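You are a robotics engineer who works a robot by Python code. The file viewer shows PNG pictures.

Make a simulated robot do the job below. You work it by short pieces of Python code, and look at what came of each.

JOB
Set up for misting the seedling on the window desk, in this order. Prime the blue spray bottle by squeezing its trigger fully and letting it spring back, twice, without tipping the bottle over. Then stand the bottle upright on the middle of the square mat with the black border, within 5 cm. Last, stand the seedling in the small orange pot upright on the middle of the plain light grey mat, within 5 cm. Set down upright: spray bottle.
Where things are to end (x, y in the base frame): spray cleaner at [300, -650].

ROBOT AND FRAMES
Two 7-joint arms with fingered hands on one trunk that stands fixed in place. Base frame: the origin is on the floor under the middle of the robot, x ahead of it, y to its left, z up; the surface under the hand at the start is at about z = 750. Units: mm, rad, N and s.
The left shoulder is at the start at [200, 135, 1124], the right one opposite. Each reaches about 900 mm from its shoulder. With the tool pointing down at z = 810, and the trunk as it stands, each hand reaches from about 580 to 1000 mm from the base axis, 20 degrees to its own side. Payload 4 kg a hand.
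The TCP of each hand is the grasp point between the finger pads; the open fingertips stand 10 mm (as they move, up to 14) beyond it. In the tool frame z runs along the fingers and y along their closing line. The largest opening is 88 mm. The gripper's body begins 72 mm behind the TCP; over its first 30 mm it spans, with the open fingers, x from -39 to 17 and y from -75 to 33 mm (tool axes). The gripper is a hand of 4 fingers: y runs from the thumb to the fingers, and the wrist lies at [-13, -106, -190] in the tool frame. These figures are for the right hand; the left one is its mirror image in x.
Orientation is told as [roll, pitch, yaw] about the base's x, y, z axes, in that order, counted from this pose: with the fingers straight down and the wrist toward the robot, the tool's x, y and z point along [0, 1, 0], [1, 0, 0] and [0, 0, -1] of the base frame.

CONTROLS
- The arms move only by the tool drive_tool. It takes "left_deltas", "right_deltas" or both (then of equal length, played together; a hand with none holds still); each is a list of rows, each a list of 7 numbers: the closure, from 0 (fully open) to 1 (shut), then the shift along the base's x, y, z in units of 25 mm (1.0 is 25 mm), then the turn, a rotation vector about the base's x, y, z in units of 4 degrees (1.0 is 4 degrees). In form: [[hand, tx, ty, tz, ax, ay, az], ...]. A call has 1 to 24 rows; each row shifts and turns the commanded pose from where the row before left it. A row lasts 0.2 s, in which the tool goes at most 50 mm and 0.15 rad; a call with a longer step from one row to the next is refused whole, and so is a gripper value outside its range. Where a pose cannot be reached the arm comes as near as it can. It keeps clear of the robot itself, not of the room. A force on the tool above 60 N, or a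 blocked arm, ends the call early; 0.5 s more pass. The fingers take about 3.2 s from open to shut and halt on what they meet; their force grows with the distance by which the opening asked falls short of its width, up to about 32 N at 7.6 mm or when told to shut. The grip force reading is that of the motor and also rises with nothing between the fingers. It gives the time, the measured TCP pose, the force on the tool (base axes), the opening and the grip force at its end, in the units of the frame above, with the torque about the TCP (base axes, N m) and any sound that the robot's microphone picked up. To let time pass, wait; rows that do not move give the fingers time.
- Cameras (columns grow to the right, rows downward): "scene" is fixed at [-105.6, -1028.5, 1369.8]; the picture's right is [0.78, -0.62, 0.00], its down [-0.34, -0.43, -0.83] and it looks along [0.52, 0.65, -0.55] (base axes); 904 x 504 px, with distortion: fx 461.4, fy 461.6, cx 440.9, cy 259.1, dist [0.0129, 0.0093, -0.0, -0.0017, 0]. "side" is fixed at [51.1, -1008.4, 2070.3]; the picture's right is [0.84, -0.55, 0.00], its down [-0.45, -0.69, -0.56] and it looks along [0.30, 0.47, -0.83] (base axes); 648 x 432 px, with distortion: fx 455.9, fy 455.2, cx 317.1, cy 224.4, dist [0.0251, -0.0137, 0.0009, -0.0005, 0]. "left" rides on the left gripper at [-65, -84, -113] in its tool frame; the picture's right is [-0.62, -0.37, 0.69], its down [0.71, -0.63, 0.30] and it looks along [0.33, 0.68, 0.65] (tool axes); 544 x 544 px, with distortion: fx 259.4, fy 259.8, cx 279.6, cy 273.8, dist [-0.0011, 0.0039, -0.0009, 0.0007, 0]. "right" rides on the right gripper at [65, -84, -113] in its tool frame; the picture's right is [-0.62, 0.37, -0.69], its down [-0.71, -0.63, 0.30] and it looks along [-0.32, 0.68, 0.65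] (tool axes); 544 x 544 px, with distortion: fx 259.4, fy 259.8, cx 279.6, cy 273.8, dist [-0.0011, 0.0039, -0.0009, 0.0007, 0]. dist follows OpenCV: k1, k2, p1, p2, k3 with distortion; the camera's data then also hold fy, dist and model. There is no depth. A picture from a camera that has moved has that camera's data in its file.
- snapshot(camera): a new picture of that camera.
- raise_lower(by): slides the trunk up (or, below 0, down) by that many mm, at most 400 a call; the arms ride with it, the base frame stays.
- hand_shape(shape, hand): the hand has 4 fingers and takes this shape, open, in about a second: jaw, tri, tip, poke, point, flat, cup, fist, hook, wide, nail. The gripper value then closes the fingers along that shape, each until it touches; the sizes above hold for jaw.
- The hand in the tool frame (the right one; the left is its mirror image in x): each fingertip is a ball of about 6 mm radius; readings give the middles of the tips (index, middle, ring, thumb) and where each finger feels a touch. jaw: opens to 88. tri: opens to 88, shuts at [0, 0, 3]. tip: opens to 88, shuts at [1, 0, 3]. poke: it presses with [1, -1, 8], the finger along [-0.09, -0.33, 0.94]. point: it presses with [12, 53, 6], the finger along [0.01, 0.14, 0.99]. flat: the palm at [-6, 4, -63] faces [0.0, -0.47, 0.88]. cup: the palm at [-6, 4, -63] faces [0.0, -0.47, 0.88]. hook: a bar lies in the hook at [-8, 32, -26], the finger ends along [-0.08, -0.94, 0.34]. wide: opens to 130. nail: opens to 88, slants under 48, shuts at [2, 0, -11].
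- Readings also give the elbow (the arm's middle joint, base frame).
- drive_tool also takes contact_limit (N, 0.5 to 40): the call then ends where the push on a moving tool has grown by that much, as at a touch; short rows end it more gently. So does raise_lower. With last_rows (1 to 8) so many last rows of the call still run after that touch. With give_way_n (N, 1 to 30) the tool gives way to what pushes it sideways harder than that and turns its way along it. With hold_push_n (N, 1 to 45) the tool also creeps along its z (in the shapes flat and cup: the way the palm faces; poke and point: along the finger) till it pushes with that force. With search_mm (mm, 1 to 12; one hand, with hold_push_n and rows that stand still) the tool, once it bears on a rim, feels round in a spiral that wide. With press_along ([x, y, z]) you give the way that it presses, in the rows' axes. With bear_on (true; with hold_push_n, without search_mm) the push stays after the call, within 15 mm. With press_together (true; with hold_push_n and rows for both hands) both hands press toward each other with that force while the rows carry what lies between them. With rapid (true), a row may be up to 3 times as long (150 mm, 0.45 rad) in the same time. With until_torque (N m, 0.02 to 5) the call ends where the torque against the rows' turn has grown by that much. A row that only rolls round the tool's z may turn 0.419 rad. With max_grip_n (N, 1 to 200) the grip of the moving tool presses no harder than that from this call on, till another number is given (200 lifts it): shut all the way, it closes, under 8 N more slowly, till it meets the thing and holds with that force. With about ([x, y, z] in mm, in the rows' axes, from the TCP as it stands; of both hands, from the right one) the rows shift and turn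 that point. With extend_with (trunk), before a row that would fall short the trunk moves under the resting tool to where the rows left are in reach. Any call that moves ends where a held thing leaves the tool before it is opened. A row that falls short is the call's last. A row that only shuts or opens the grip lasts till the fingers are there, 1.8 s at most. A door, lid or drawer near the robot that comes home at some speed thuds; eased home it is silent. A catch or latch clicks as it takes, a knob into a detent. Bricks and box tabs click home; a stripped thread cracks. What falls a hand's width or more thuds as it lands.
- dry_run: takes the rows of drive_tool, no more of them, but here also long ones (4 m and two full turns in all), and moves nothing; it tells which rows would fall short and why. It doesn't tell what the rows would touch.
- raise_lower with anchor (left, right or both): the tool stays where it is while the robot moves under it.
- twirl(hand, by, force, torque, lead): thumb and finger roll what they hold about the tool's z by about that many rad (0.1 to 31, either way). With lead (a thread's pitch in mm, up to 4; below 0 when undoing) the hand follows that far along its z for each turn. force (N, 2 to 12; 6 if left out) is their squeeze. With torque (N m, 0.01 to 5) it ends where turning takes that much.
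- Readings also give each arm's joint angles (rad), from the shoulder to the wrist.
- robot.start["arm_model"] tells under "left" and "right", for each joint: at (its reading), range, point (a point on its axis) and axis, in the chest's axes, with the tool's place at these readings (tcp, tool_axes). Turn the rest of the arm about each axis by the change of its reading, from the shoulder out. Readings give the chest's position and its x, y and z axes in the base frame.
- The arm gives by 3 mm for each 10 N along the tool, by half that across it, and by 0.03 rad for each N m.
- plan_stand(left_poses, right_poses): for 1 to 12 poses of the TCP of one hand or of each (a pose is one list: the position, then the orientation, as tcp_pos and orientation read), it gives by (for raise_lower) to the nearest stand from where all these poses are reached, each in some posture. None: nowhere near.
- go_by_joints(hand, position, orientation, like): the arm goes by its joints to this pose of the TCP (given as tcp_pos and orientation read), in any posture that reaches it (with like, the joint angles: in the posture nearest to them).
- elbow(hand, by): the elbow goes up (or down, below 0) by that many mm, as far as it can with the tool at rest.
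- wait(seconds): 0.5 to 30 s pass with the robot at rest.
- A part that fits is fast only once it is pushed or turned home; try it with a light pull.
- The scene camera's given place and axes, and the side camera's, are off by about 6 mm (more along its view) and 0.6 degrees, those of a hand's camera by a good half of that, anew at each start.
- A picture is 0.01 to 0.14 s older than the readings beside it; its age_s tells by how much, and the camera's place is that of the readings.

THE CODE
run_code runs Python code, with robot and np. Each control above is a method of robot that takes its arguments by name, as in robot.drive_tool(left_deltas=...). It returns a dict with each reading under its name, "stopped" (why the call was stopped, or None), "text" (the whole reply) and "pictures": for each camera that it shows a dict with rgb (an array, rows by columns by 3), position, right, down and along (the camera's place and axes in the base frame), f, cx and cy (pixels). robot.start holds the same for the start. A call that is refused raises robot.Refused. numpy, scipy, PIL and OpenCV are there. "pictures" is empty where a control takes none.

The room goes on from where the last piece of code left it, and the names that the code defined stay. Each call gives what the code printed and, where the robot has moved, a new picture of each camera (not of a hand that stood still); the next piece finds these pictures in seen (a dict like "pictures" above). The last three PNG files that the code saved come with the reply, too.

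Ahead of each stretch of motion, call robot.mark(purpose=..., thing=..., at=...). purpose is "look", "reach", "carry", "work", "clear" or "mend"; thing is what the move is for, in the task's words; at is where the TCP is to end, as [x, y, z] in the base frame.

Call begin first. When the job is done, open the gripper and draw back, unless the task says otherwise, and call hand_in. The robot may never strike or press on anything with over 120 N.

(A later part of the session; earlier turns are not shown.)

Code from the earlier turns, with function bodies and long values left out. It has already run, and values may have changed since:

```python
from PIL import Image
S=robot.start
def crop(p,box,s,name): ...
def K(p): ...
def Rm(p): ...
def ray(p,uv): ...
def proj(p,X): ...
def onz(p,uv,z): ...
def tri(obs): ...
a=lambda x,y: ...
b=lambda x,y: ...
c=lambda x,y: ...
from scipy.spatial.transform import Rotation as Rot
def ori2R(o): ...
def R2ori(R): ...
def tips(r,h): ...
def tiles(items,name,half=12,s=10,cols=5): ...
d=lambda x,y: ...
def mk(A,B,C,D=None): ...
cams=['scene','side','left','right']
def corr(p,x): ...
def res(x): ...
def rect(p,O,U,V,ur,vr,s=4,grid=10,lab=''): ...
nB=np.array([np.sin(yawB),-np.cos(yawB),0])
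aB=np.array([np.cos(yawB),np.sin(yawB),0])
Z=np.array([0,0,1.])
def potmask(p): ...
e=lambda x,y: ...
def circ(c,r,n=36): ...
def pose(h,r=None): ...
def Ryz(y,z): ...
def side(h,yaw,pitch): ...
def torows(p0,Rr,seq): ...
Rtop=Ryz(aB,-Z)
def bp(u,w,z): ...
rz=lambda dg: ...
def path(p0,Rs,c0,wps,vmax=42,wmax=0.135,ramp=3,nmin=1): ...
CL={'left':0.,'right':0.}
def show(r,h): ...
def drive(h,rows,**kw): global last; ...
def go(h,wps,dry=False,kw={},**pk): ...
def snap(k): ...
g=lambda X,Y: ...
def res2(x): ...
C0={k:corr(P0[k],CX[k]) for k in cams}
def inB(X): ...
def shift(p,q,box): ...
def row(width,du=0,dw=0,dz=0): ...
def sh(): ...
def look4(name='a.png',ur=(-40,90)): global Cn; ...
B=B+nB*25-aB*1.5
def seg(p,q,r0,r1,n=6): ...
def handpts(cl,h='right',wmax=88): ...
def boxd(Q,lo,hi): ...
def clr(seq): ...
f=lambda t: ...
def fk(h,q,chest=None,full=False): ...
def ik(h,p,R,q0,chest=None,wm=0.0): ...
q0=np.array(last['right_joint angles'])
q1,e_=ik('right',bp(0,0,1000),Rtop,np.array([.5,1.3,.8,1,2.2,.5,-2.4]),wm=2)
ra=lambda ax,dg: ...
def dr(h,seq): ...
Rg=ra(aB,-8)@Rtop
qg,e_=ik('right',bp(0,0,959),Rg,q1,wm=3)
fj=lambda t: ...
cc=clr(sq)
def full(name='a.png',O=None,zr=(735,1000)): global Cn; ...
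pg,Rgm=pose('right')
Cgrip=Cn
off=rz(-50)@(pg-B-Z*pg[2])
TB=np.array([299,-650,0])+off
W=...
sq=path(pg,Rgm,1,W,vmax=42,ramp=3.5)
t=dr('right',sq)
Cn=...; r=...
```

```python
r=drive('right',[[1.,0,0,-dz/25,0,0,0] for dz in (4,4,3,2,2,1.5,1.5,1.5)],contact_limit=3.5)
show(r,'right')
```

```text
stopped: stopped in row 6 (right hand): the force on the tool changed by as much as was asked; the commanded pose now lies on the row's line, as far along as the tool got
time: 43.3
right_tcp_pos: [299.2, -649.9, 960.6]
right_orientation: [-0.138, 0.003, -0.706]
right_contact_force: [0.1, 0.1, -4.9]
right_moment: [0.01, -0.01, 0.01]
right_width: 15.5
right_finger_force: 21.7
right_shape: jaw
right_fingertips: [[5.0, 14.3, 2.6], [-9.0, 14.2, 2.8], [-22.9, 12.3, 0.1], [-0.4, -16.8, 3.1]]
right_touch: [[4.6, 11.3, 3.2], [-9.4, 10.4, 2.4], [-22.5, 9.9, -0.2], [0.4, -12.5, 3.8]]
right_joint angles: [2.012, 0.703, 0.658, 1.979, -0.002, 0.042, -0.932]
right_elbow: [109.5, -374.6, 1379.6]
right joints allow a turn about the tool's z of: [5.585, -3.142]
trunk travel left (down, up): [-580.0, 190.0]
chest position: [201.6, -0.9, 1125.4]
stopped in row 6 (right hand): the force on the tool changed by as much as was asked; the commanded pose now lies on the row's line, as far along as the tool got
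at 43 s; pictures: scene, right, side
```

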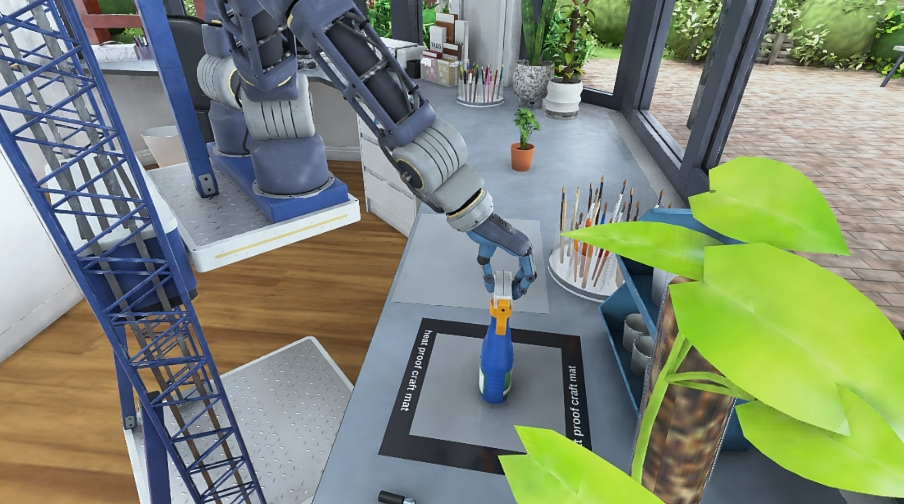

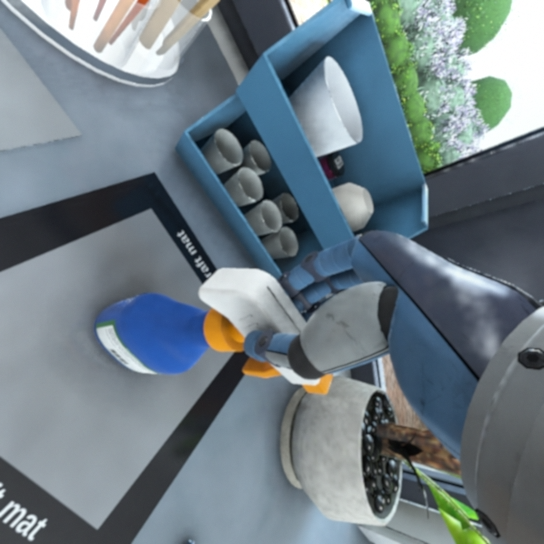

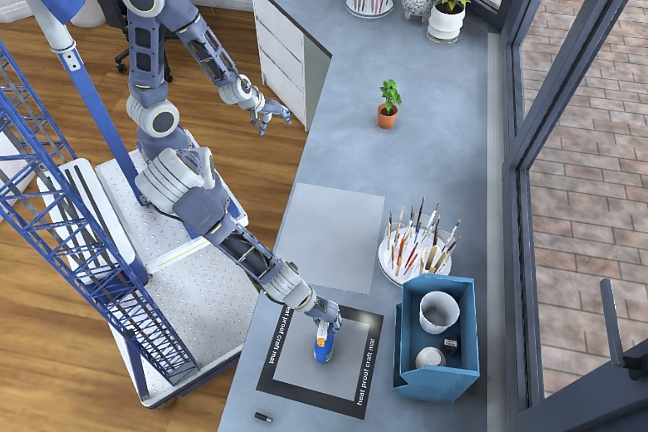

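```python
e=lambda x,y:(C0['left'],(190+x/8-.5,120+y/8-.5))
Pc,ee=tri([e(535,505),(C0['scene'],a(262,413)[1]),(C0['side'],d(222,320)[1])]);print(Pc,ee)
pts=np.vstack([circ(Pc,39.5,24),circ([Pc[0],Pc[1],751],30,24)])
tiles([('r',Cgrip['right'],(140,75),proj(Cgrip['right'],pts))],'a.png',half=85,s=5,cols=1)
ps,Rs_=pose('right',S)
Image.fromarray(rect(C0['scene'],ps,Rs_[:,1],-Rs_[:,2],(-130,90),(-20,200),4)).save('b.png')
qL=np.array(S['left_joint angles'])
for dz in [0,80,120,150]:
    for ya,pt in [(-40,15),(-40,22)]:
        Rp=side('left',ya,pt);G=np.r_[Pc[:2],805]+Rp[:,2]*8
        q,e_=ik('left',G+Z*dz,Rp,np.array([0,1.5,0,1,-2,.5,2.]),wm=2)
        sq=[(G-Rp[:,2]*110+Z*dz,Rp,0),(G+Z*dz,Rp,0),(G+[-10,0,40+dz],Rp,0),(np.array([543,-323,845+dz]),side('left',-95,pt),0),(np.array([543,-323,803+dz]),side('left',-95,pt),0)]
        print(dz,ya,pt,q,round(e_,1),dr('left',sq))
```

```text
[1033.02   -2.27  826.63] [0.5, 0.4, 0.2]
0 -40 15 [-0.1   1.91  0.63  0.22 -0.05 -0.35  0.84] 12.9 left hand would fall short: row 1, 2, 3, 4, 5 (row 1: joint 5 at its end (1 is at the shoulder); short by 199.0 mm and 0.646 rad; another posture of the arm reaches the last pose; with extend_with the robot looks for a place from which the rows are in reach)
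0 -40 22 [-0.11  1.87  0.52  0.22  0.31 -0.27  0.53] 9.2 left hand would fall short: row 1, 2, 3, 4, 5 (row 1: joint 5 at its end (1 is at the shoulder); short by 154.0 mm and 0.471 rad; another posture of the arm reaches the last pose; with extend_with the robot looks for a place from which the rows are in reach)
80 -40 15 [-0.15  1.58  0.04  0.64  0.27 -0.46  1.16] 0.1 left hand would fall short: row 1, 2, 3, 4, 5 (row 1: joint 5 at its end (1 is at the shoulder); short by 144.0 mm and 0.489 rad; another posture of the arm reaches the last pose; with extend_with the robot looks for a place from which the rows are in reach)
80 -40 22 [-0.34  1.59 -0.58  0.67  0.4  -0.27  1.6 ] 0.1 left hand would fall short: row 1, 2, 4, 5 (row 1: joint 5, 7 at its end (1 is at the shoulder); short by 80.0 mm and 0.262 rad; another posture of the arm reaches the last pose; with extend_with the robot looks for a place from which the rows are in reach)
120 -40 15 [-0.23  1.47 -0.19  0.78  0.3  -0.45  1.36] 0.0 left hand would fall short: row 1, 2, 3, 4, 5 (row 1: joint 5 at its end (1 is at the shoulder); short by 117.0 mm and 0.401 rad; another posture of the arm reaches the last pose; with extend_with the robot looks for a place from which the rows are in reach)
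120 -40 22 [-0.4   1.5  -0.66  0.78  0.22 -0.26  1.84] 0.1 left hand would fall short: row 1, 2, 4, 5 (row 1: joint 5, 7 at its end (1 is at the shoulder); short by 32.0 mm and 0.122 rad; another posture of the arm reaches the last pose; with extend_with the robot looks for a place from which the rows are in reach)
150 -40 15 [-0.29  1.41 -0.34  0.85  0.29 -0.42  1.52] 0.0 left hand would fall short: row 1, 2, 3, 4, 5 (row 1: joint 5 at its end (1 is at the shoulder); short by 96.0 mm and 0.332 rad; another posture of the arm reaches the last pose; with extend_with the robot looks for a place from which the rows are in reach)
150 -40 22 [-0.41  1.44 -0.67  0.84  0.12 -0.26  1.93] 0.0 left hand would fall short: row 4, 5 (row 4: joint 5, 7 at its end (1 is at the shoulder); short by 436.0 mm and 0.733 rad; another posture of the arm reaches the last pose; with extend_with the robot looks for a place from which the rows are in reach)
at 43 s; pictures: scene, side, a.png, b.png
```

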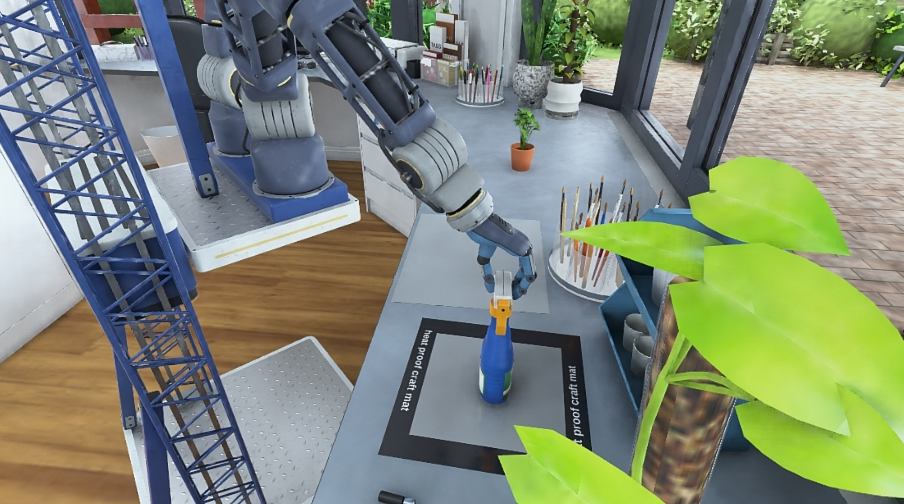

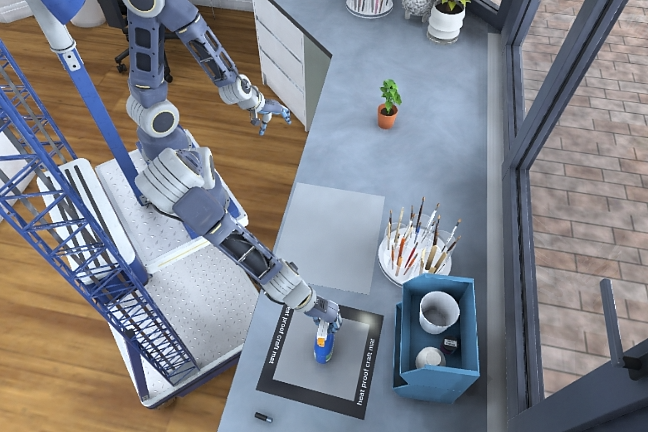

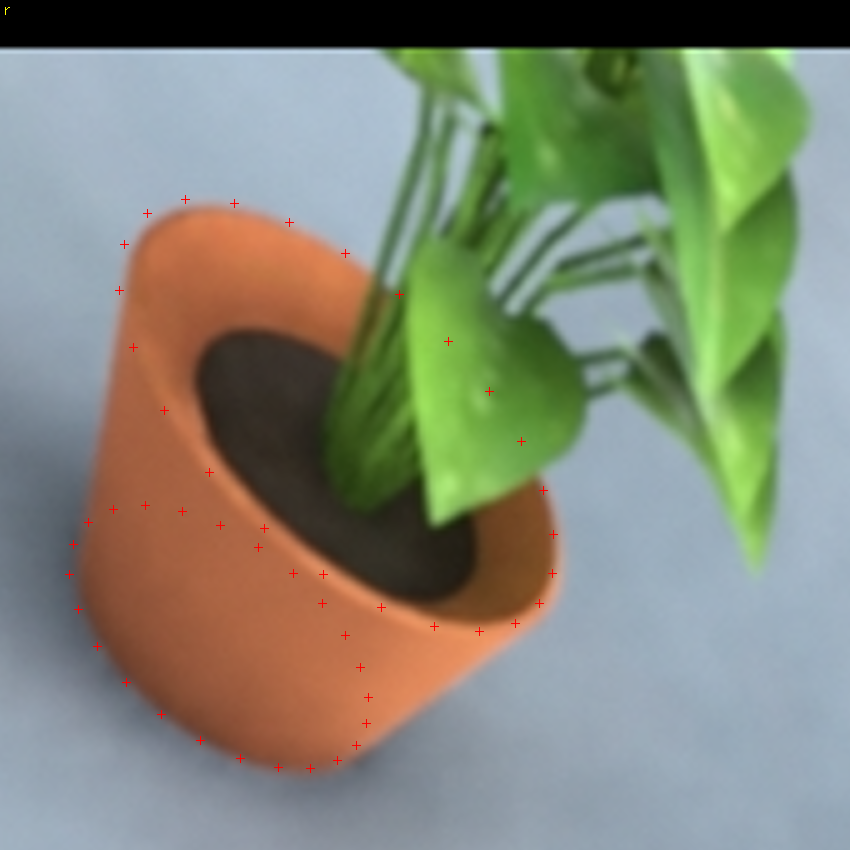

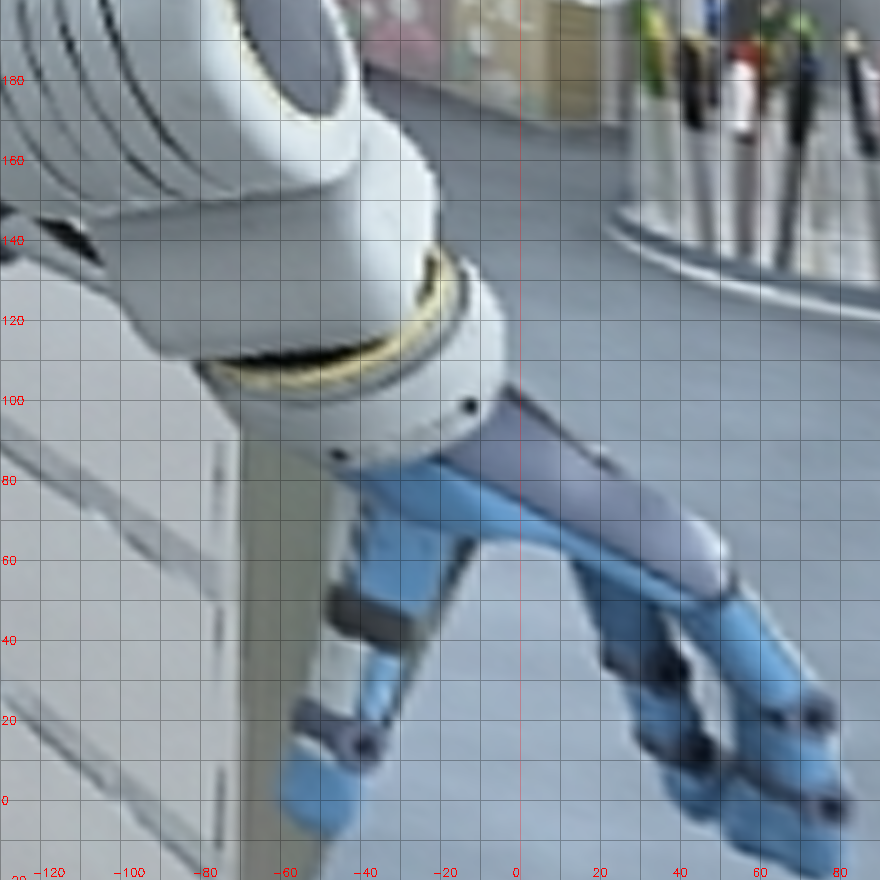

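```python
r=drive('right',[[1.,0,0,-1.5/25,0,0,0]]);print(r['right_contact_force'],r['right_tcp_pos'])
robot.mark(purpose='clear',thing='spray bottle',at=[290.,-620.,1150.])
r=drive('right',[[.35,0,0,0,0,0,0]]);show(r,'right')
DZ=90
Rp=side('left',-40,20);PC=np.array([1034,-3,803.])
G=PC+Rp[:,2]*9-Rp[:,1]*4
appr=np.array([np.cos(np.radians(-40)),np.sin(np.radians(-40)),-.25])
PRE=G-appr*75
qG,_=ik('left',G+Z*DZ,Rp,np.array([-.15,1.58,0,.64,.1,-.4,1.2]),wm=2)
qP,_=ik('left',PRE+Z*DZ,Rp,qG,wm=2);print(qG,qP)
for ya in [-80,-95,-110]:
    q,e_=ik('left',np.array([543,-323,803+DZ]),side('left',ya,20),qG,wm=2);print(ya,q,e_,fk('left',q,full=True)[2][[3,5]]-Z*DZ)
for t in np.linspace(0,1,9):
    a_,b_=fk('left',qL+(qP-qL)*t);print(a_,np.degrees(R2ori(b_)))
```

```text
[-0.3, -0.2, -2.0] [298.7, -650.0, 960.2]
stopped: None
time: 46.0
right_tcp_pos: [298.9, -649.8, 960.5]
right_orientation: [-0.138, 0.003, -0.706]
right_contact_force: [0.0, -0.9, -1.0]
right_mean force: [0.09, -0.49, -0.95]
right_moment: [0.04, 0.0, -0.05]
right_width: 58.0
right_finger_force: 0.0
right_shape: jaw
right_fingertips: [[5.2, 35.5, 4.3], [-9.3, 33.6, 2.3], [-23.4, 34.6, 0.1], [-0.1, -35.4, 2.9]]
right_joint angles: [2.012, 0.703, 0.658, 1.979, -0.003, 0.04, -0.932]
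right_elbow: [109.5, -374.6, 1379.6]
right joints allow a turn about the tool's z of: [5.585, -3.142]
trunk travel left (down, up): [-580.0, 190.0]
chest position: [201.6, -0.8, 1125.5]
[-0.18  1.52 -0.04  0.69  0.39 -0.39  1.07] [-0.08  1.27  0.06  1.23  0.13 -0.66  1.22]
-80 [-0.73  1.1   0.26  2.1   0.18 -1.37  1.13] 0.017326118373955986 [[ 446.19  -96.02 1168.71]
 [ 407.05 -161.58  856.12]]
-95 [-0.44  1.14  0.41  2.08 -0.23 -1.23  0.97] 0.014550282986667103 [[ 503.19  -24.39 1155.31]
 [ 453.47 -131.89  856.12]]
-110 [-0.27  1.18  0.48  1.99 -0.63 -0.99  1.  ] 0.009632277171525426 [[ 528.25   25.52 1144.63]
 [ 505.98 -115.23  856.12]]
[ 524.43  -18.98 1021.74] [-0.1  -0.07  0.07]
[ 555.86  -52.17 1007.91] [-11.     9.5    5.74]
[601.26 -84.07 998.5 ] [-22.53  16.85   9.54]
[ 661.85 -106.12  990.28] [-34.2   21.06  12.78]
[ 733.86 -111.51  979.6 ] [-44.93  21.89  16.9 ]
[809.78 -97.02 964.52] [-53.79  19.65  22.83]
[880.82 -63.74 945.8 ] [-60.55  14.87  30.67]
[939.36 -16.67 926.17] [-65.68   8.12  39.91]
[980.46  36.71 908.67] [-70.   0.  50.]
at 46 s; pictures: scene, right, side
```

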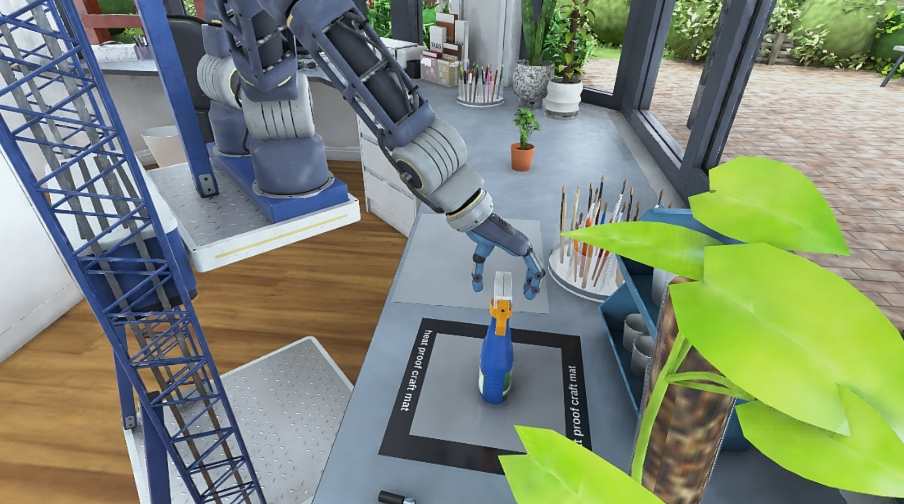

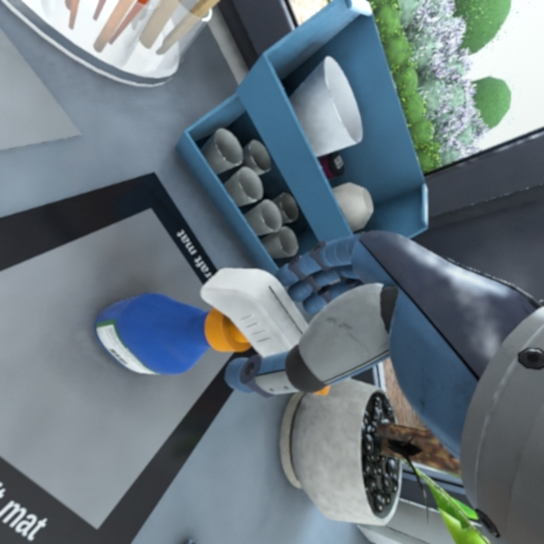

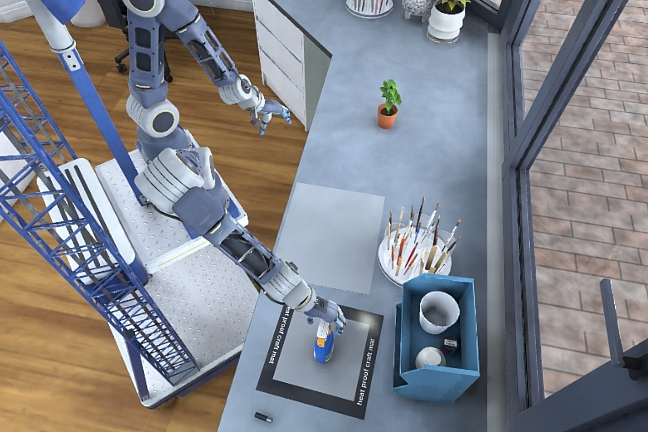

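```python
PRE=G-appr*125
qP,_=ik('left',PRE+Z*DZ,Rp,qG,wm=2);pL,RL=pose('left')
ext=[(G+Z*DZ,Rp,0),(G+[-10,0,40+DZ],Rp,0),(np.array([543,-323,845+DZ]),side('left',-100,20),0),(np.array([543,-323,800+DZ]),side('left',-100,20),0)]
OPT={}
for mix in [0,.5,1]:
    W=[]
    for t in np.linspace(0,1,7)[1:]:
        a_,b_=fk('left',qL+(qP-qL)*t);dirn=PRE+Z*DZ-pL;s=(a_-pL)@dirn/(dirn@dirn)
        W.append((mix*a_+(1-mix)*(pL+dirn*s),Rot.from_matrix(b_).as_matrix(),0))
    W[-1]=(PRE+Z*DZ,Rp,0)
    sq=path(pL,RL,0,W,ramp=2.5);OPT[mix]=sq;print(mix,len(sq),dr('left',sq+ext))
pR,RR=pose('right')
WR=[(pR+[0,0,50],RR,.2),(pR+[-10,20,175],RR,0)]
print(dr('right',path(pR,RR,.35,WR)))
```

```text
0 17 every row is in reach
0.5 17 every row is in reach
1 18 every row is in reach
every row is in reach
at 46 s; pictures: scene, side
```

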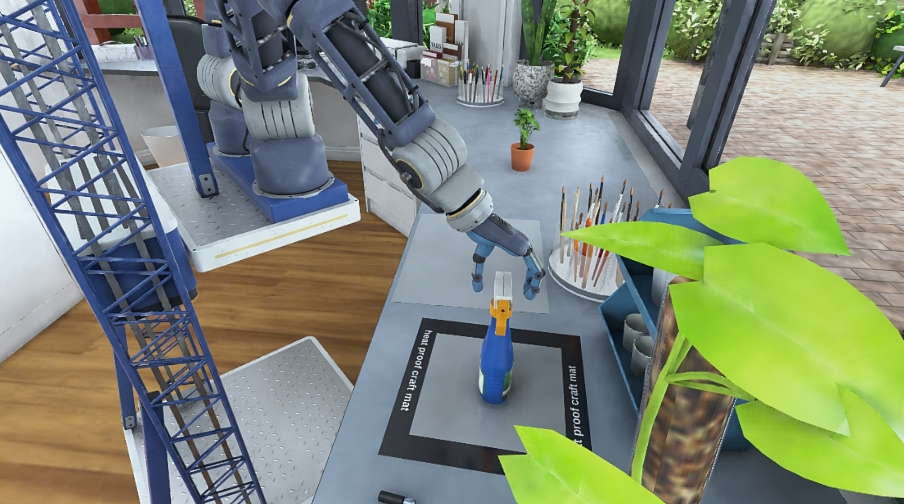

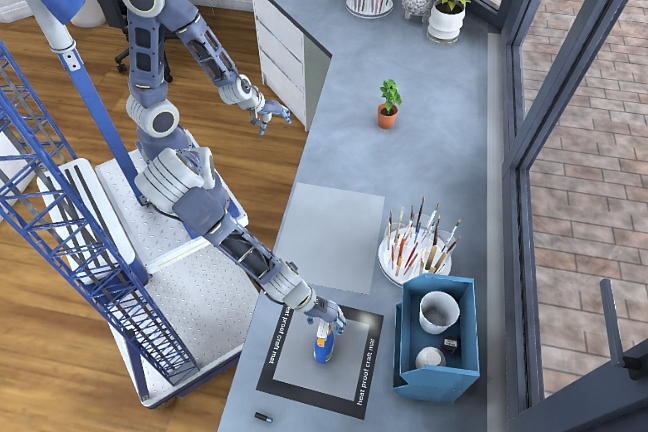

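```python
r=go('right',WR,ramp=2)
assert not r['stopped']
robot.mark(purpose='reach',thing='seedling in the small orange pot',at=[float(v) for v in G])
last=robot.hand_shape(shape='wide',hand='left');print(last['left_fingertips'],last['left_width'])
sq=[(p_,R_,0.12) for p_,R_,_ in OPT[0.5]]
r=drive('left',torows(*pose('left'),sq));show(r,'left')
if not r['stopped'] and np.linalg.norm(pose('left')[0]-PRE-Z*DZ)<8 and pose('right')[0][2]>1120:
    last=r=robot.raise_lower(by=-DZ);show(r,'left');print(r['right_tcp_pos'])
Cn={k:snap(k) for k in cams}
pts=np.vstack([circ([1034,-3,826.5],39.5,24),circ([1034,-3,751],30,24)])
tiles([('l',Cn['left'],(272,272),proj(Cn['left'],np.vstack([pts,tips(last,'left')])))],'a.png',half=272,s=2,cols=1)
```

```text
6 rows
stopped: None
time: 47.7
right_tcp_pos: [291.3, -629.5, 1134.1]
right_orientation: [-0.138, 0.001, -0.706]
right_contact_force: [-0.2, -0.8, -0.9]
right_moment: [0.0, 0.02, -0.02]
right_width: 82.5
right_finger_force: 0.0
right_shape: jaw
right_fingertips: [[4.5, 49.8, 2.1], [-10.2, 49.5, 4.5], [-22.3, 49.5, 0.6], [-0.2, -49.8, 0.8]]
right_joint angles: [2.086, 0.307, 0.675, 1.885, 0.354, 0.483, -1.101]
right_elbow: [154.1, -264.1, 1459.9]
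right joints allow a turn about the tool's z of: [0.349, -2.793]
trunk travel left (down, up): [-580.0, 190.0]
chest position: [201.6, -0.7, 1125.2]
[[-4.8, 69.1, -11.1], [8.7, 69.9, -8.8], [23.4, 70.7, -13.3], [-0.5, -69.6, -11.8]] 128.2
stopped: None
time: 53.0
left_tcp_pos: [943.7, 68.7, 921.8]
left_orientation: [-1.223, 0.003, 0.87]
left_contact_force: [-0.2, 0.1, 0.7]
left_moment: [0.01, 0.02, 0.01]
left_width: 114.9
left_finger_force: 0.1
left_shape: wide
left_fingertips: [[-5.1, 61.9, -5.1], [8.8, 62.8, -3.9], [22.9, 63.3, -8.2], [-0.2, -64.2, -5.8]]
left_joint angles: [-0.133, 1.161, -0.12, 1.468, 0.037, -0.775, 1.454]
left_elbow: [543.3, 91.4, 1236.9]
left joints allow a turn about the tool's z of: [2.269, -2.443]
trunk travel left (down, up): [-580.0, 190.0]
chest position: [202.0, -0.6, 1125.4]
stopped: None
time: 54.7
left_tcp_pos: [943.5, 66.5, 833.2]
left_orientation: [-1.223, 0.003, 0.87]
left_contact_force: [0.4, -0.4, -0.2]
left_moment: [0.0, -0.03, -0.02]
left_width: 114.9
left_finger_force: 0.0
left_shape: wide
left_fingertips: [[-5.1, 61.9, -5.1], [8.8, 62.8, -3.9], [22.9, 63.3, -8.2], [-0.2, -64.2, -5.8]]
left_joint angles: [-0.141, 1.157, -0.133, 1.471, 0.037, -0.771, 1.466]
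left_elbow: [544.1, 85.6, 1147.0]
trunk travel left (down, up): [-490.0, 280.0]
chest position: [202.0, -0.6, 1034.6]
[290.5, -629.8, 1043.4]
at 55 s; pictures: scene, right, left, side, a.png
```

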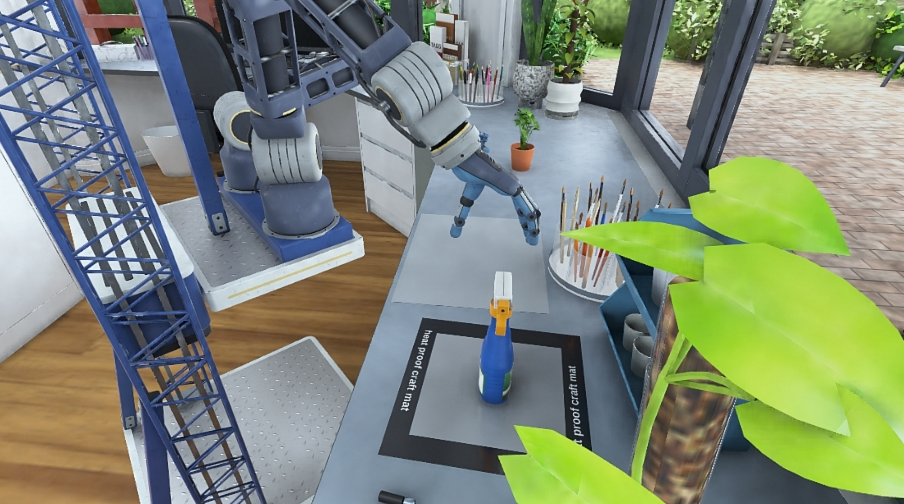

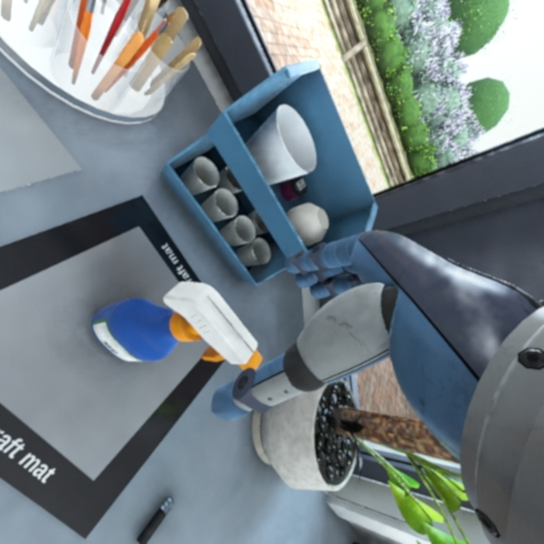

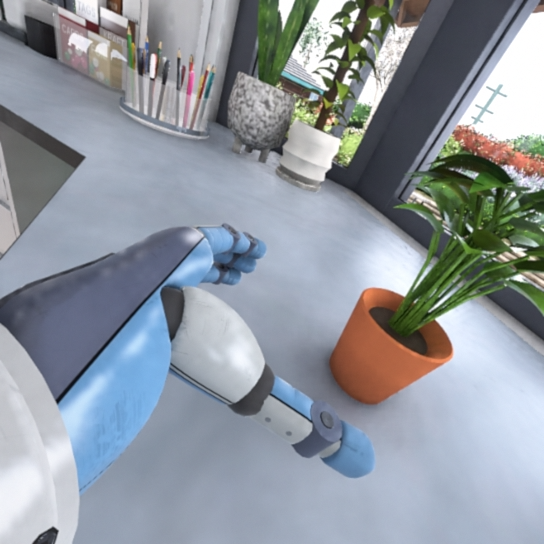

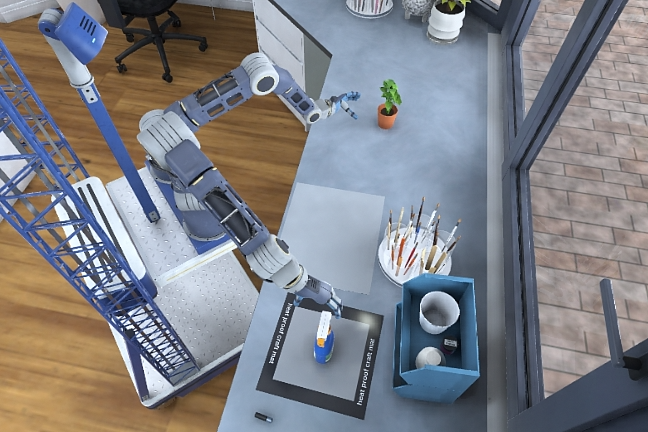

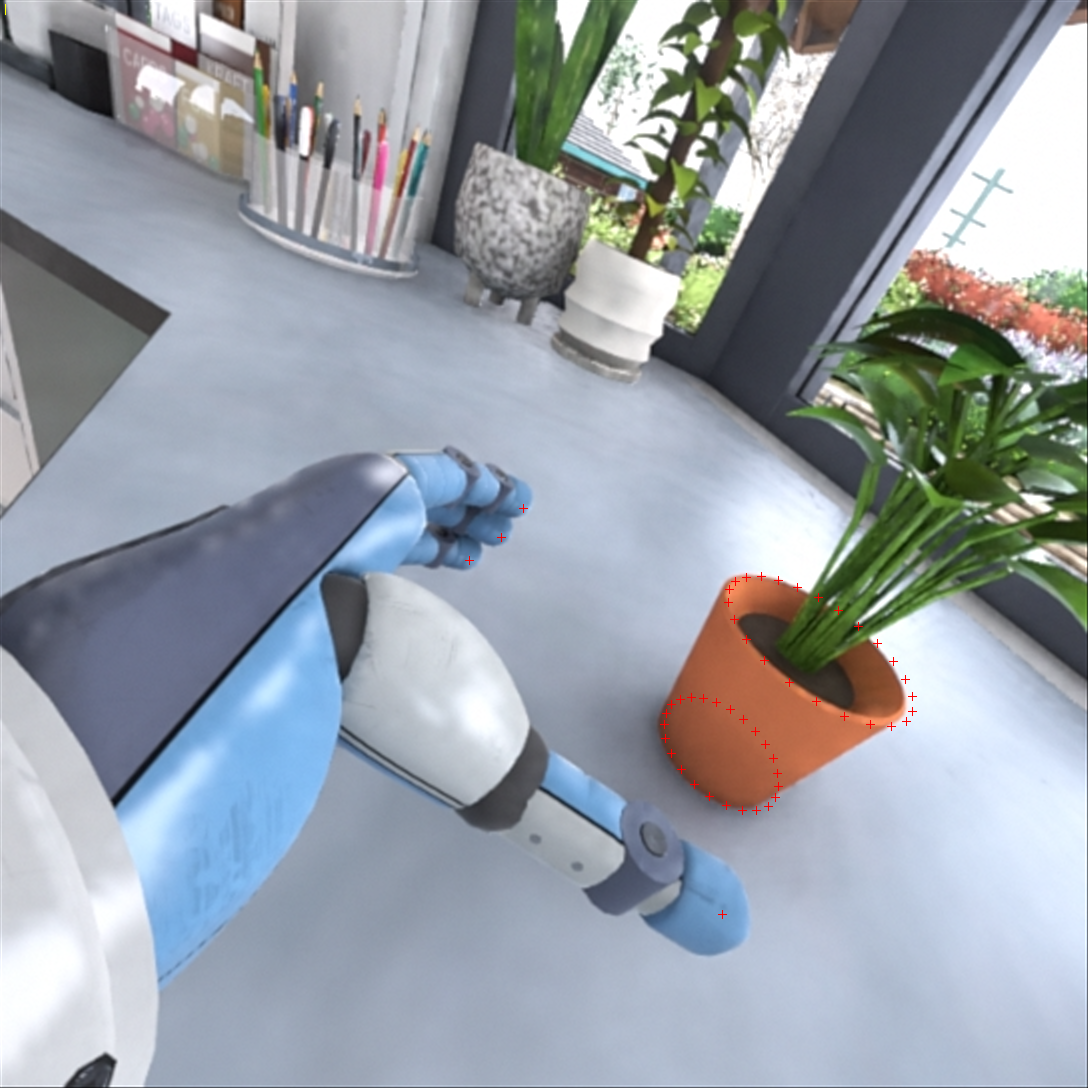

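```python
G=G+[1,1,0]
W=[(G,Rp,.2)]
t=go('left',W,dry=True,vmax=25,ramp=2.5);print(t)
if t.startswith('every'):
    r=go('left',W,vmax=25,ramp=2.5)
    Cn={k:snap(k) for k in cams};print(tips(r,'left'))
    tiles([('l',Cn['left'],(300,300),proj(Cn['left'],np.vstack([pts,tips(last,'left')])))],'a.png',half=170,s=3,cols=1)
    tiles([(k,Cn[k],proj(Cn[k],PC)[0],[]) for k in ['scene','side']],'b.png',half=40,s=8,cols=2)
```

```text
8 rows
every row is in reach
left fingertips at the last pose, as now bent (base frame): [[1075.0, 42.0, 807.0], [1074.0, 44.0, 793.0], [1068.0, 51.0, 781.0], [993.0, -54.0, 802.0]]
8 rows
stopped: None
time: 56.7
left_tcp_pos: [1039.0, -10.6, 799.2]
left_orientation: [-1.222, -0.005, 0.878]
left_contact_force: [0.0, -0.5, 0.2]
left_moment: [0.0, -0.01, -0.01]
left_width: 103.5
left_finger_force: 0.0
left_shape: wide
left_fingertips: [[-5.5, 58.3, -1.3], [8.7, 58.1, -2.1], [23.5, 59.2, -5.3], [-0.2, -58.8, -3.6]]
left_joint angles: [-0.241, 1.525, -0.208, 0.696, 0.414, -0.365, 1.22]
left_elbow: [551.7, 56.3, 1014.1]
left joints allow a turn about the tool's z of: [0.698, -0.698]
trunk travel left (down, up): [-490.0, 280.0]
chest position: [202.1, -0.7, 1034.6]
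[[1076.72   33.82  805.1 ]
 [1072.32   37.29  792.03]
 [1066.86   43.34  779.22]
 [ 998.89  -53.73  800.32]]
at 57 s; pictures: scene, left, side, a.png, b.png
```

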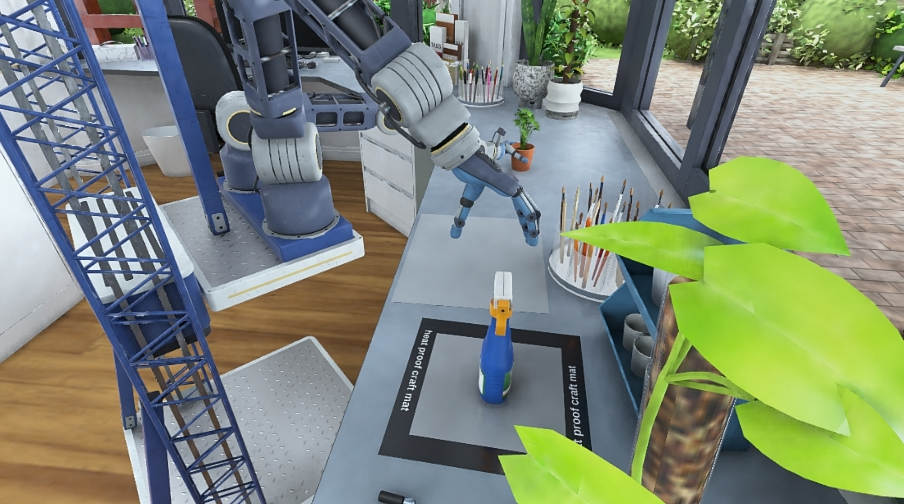

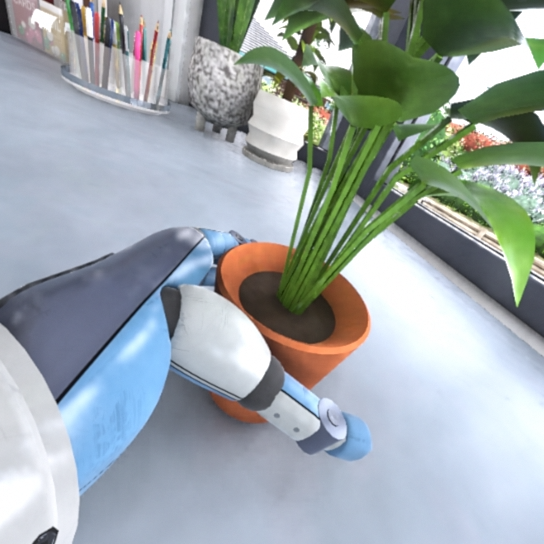

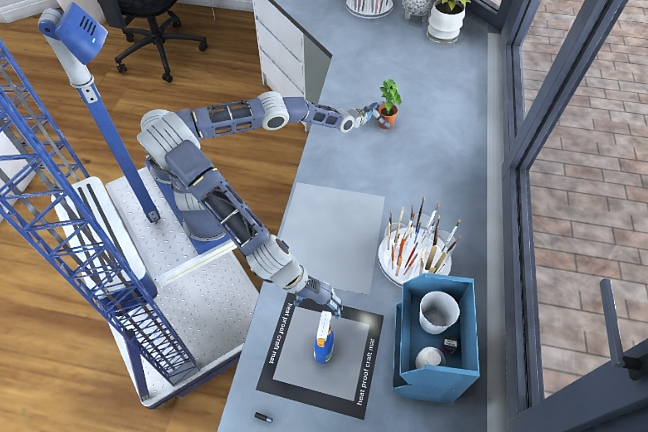

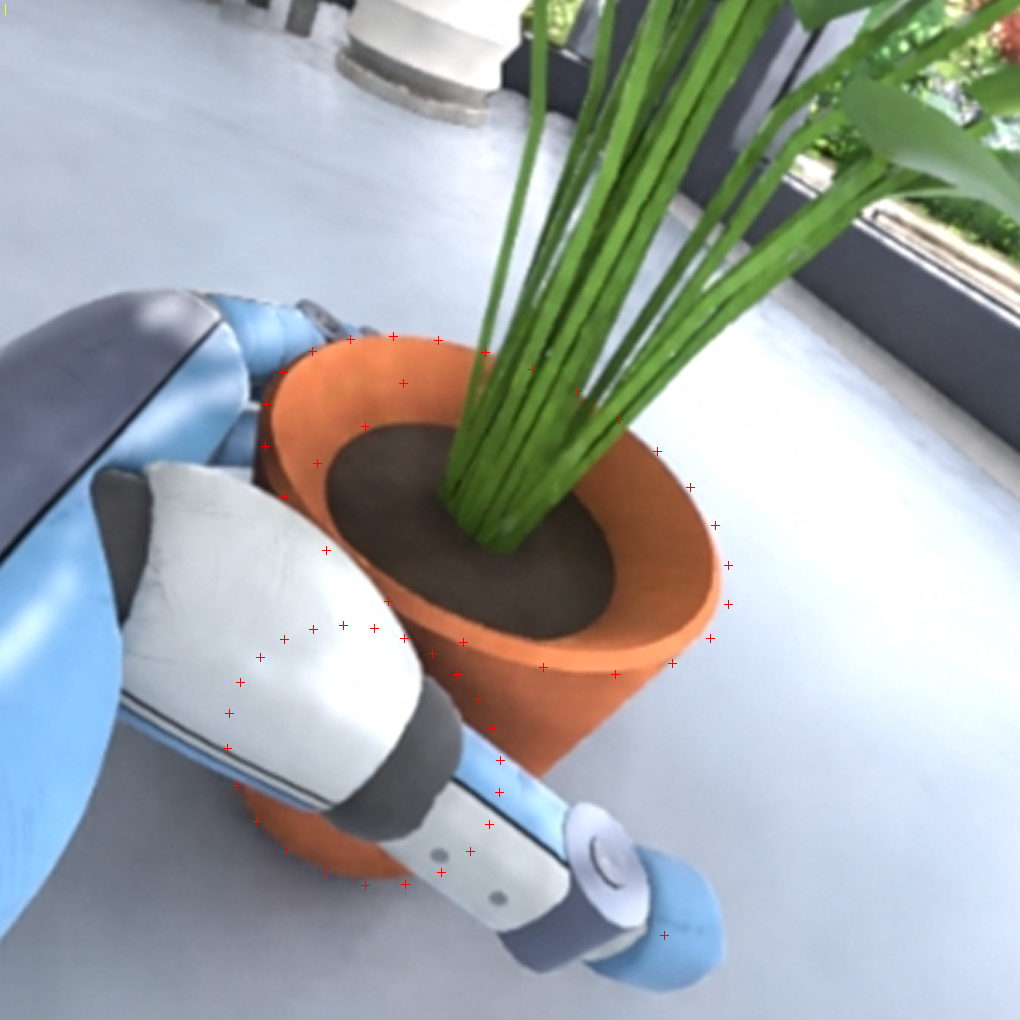

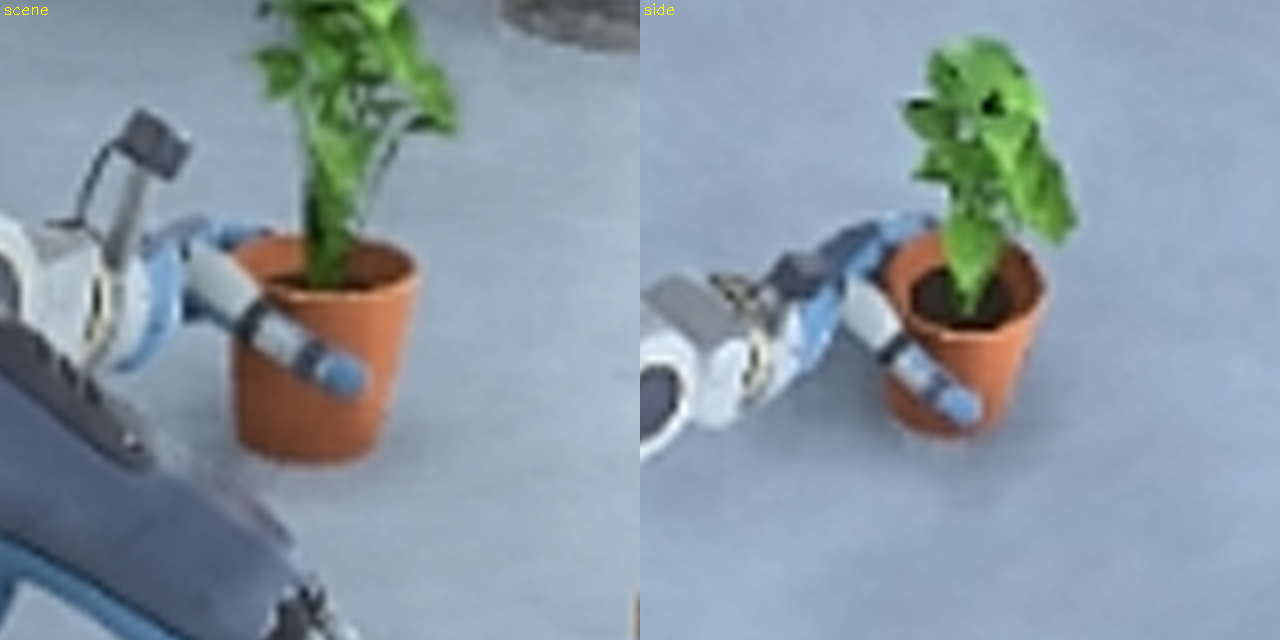

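```python
Cp0=Cn
r=drive('left',[[1.,0,0,0,0,0,0]],max_grip_n=12);show(r,'left')
Cn={k:snap(k) for k in cams};print(tips(r,'left'))
tiles([('l',Cn['left'],(300,300),proj(Cn['left'],np.vstack([pts,tips(last,'left')])))],'a.png',half=170,s=3,cols=1)
tiles([(k,Cn[k],proj(Cn[k],PC)[0],proj(Cn[k],pts)) for k in ['scene','side']],'b.png',half=40,s=8,cols=2)
```

```text
stopped: None
time: 59.2
left_tcp_pos: [1038.7, -10.6, 798.9]
left_orientation: [-1.222, -0.007, 0.875]
left_contact_force: [0.1, -0.6, 0.6]
left_mean force: [0.38, 0.25, 0.17]
left_moment: [0.06, -0.02, -0.02]
left_width: 68.7
left_finger_force: 12.0
left_shape: wide
left_fingertips: [[-5.0, 36.4, 4.6], [9.6, 34.3, 4.5], [22.8, 33.4, -0.2], [0.3, -48.2, 1.9]]
left_touch: [[-6.7, 34.7, -18.5], [8.6, 30.8, 2.9], [21.2, 28.7, -0.4], [-2.8, -36.6, -26.8]]
left_joint angles: [-0.241, 1.525, -0.208, 0.698, 0.414, -0.368, 1.222]
left_elbow: [551.9, 56.6, 1014.0]
left joints allow a turn about the tool's z of: [0.698, -0.698]
trunk travel left (down, up): [-490.0, 280.0]
chest position: [202.1, -0.7, 1034.6]
[[1066.65   13.45  802.28]
 [1061.46   15.18  788.58]
 [1054.08   20.27  777.78]
 [1009.1   -48.67  797.63]]
at 59 s; pictures: scene, left, side, a.png, b.png
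```

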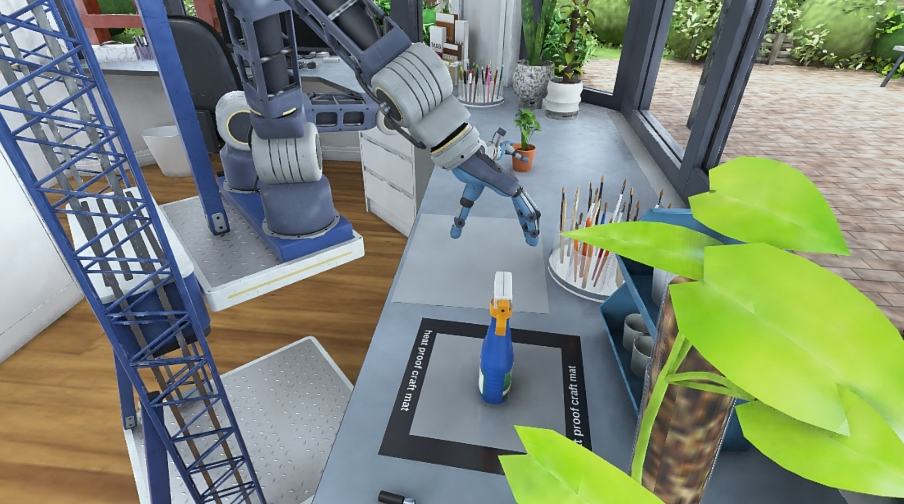

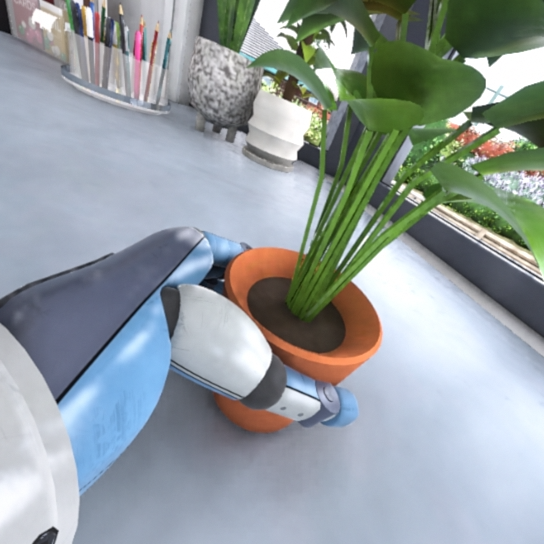

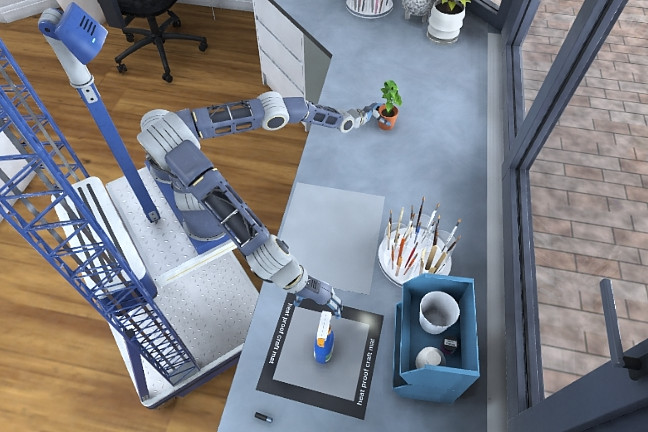

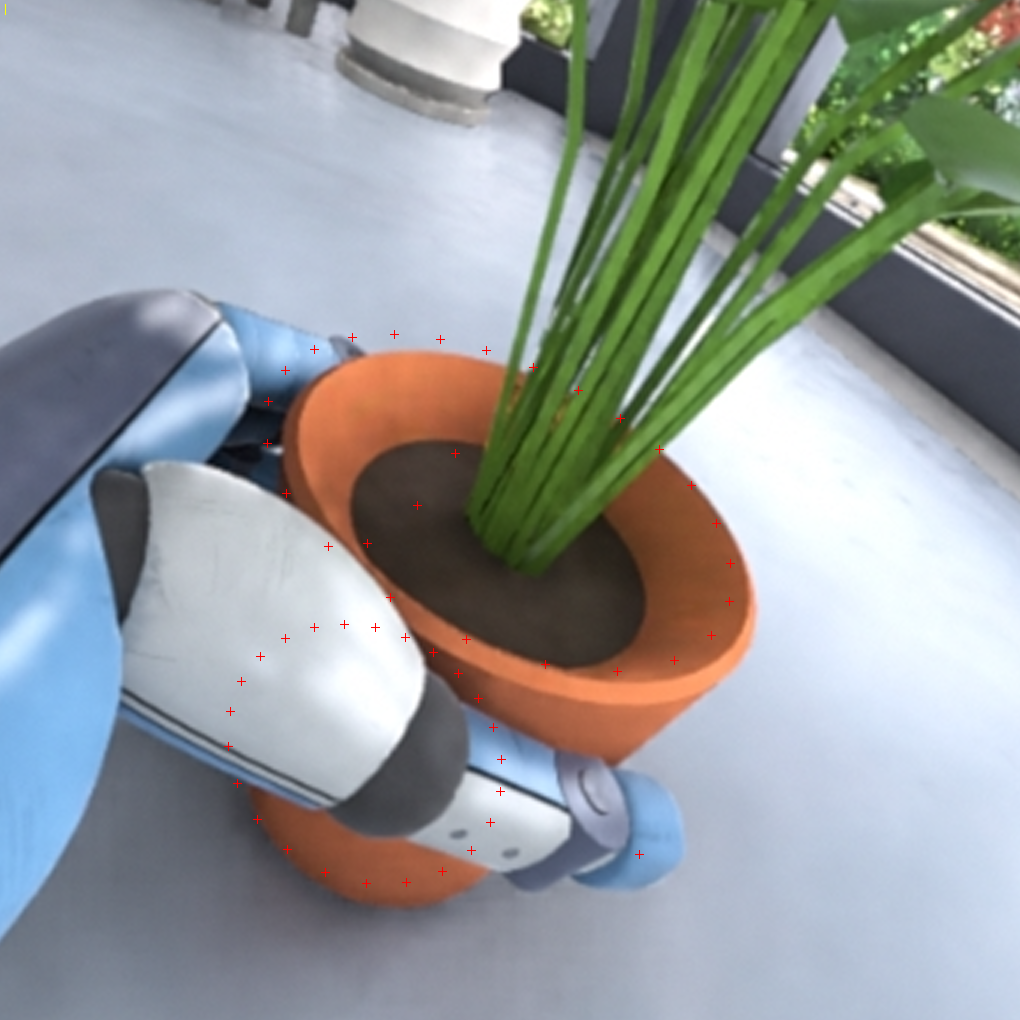

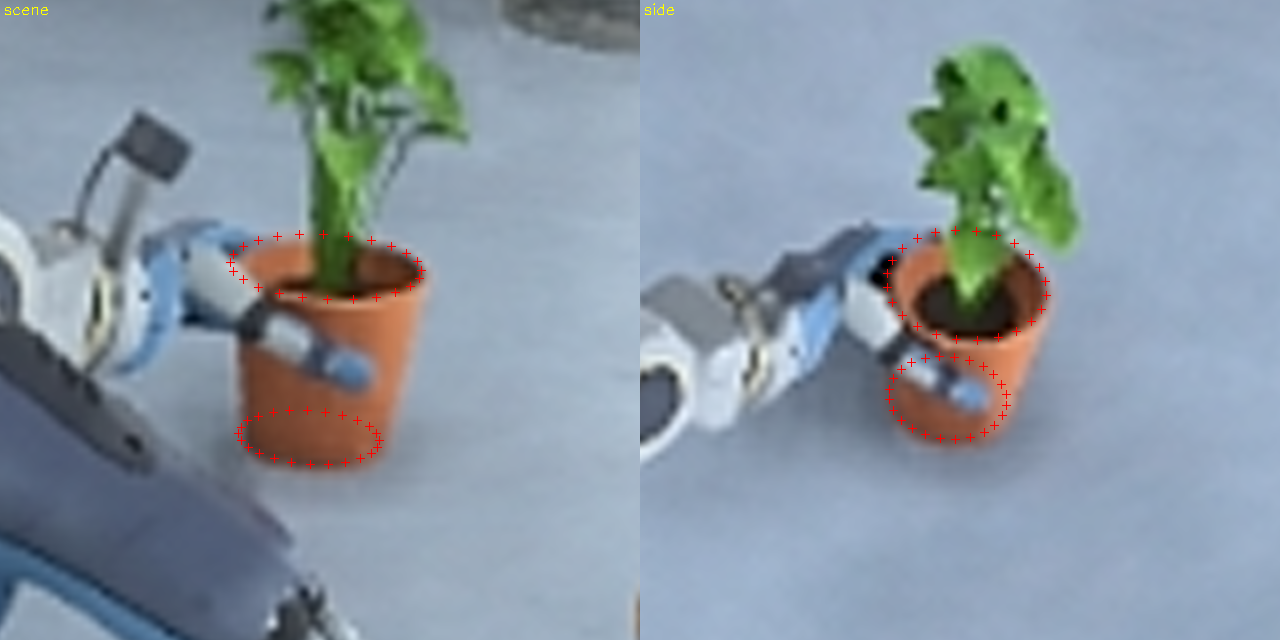

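```python
pg,Rgm=pose('left');Cgrip=Cn
off=rz(-58)@(pg-np.array([1033,-9,pg[2]]));TP=np.array([544,-323,0])+off
W=[(pg+[-5,-3,26],Rgm,1),([950,-66,846],rz(-9)@Rgm,1),([740,-202,850],rz(-34)@Rgm,1),(TP+[25,16,838],rz(-56)@Rgm,1),(TP+[0,0,813],rz(-58)@Rgm,1)]
sq=path(pg,Rgm,1,W,vmax=40,ramp=3.5);t=dr('left',sq+[(TP+[0,0,798],rz(-58)@Rgm,1)]);print(len(sq),t)
if t.startswith('every') and len(sq)<=24:
    robot.mark(purpose='carry',thing='seedling in the small orange pot',at=[float(v) for v in TP+[0,0,800]])
    r=go('left',W,vmax=40,ramp=3.5)
    Cn={k:snap(k) for k in cams}
    Image.fromarray(np.hstack([np.asarray(c_['left']['rgb']).astype(np.uint8)[100:460,160:480] for c_ in (Cgrip,Cn)])).resize((1280,720),Image.BICUBIC).save('a.png')
```

```text
19 every row is in reach
19 rows
stopped: None
time: 63.5
left_tcp_pos: [546.8, -326.0, 813.0]
left_orientation: [-1.223, -0.001, -0.136]
left_contact_force: [-0.7, 0.3, -3.0]
left_moment: [0.02, 0.0, -0.01]
left_width: 69.1
left_finger_force: 11.7
left_shape: wide
left_fingertips: [[-3.7, 38.0, 4.3], [9.6, 34.0, 3.7], [22.8, 33.4, 0.1], [-0.1, -46.8, 2.5]]
left_touch: [[-7.2, 34.7, -18.3], [10.0, 30.8, 3.1], [22.6, 30.0, 0.4], [-2.7, -37.8, -23.7]]
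left_joint angles: [-0.661, 1.047, 0.141, 2.073, -0.265, -1.237, 1.237]
left_elbow: [457.4, -72.4, 1181.6]
left joints allow a turn about the tool's z of: [3.84, -4.189]
trunk travel left (down, up): [-490.0, 280.0]
chest position: [201.8, -0.9, 1035.0]
at 64 s; pictures: scene, left, side, a.png
```

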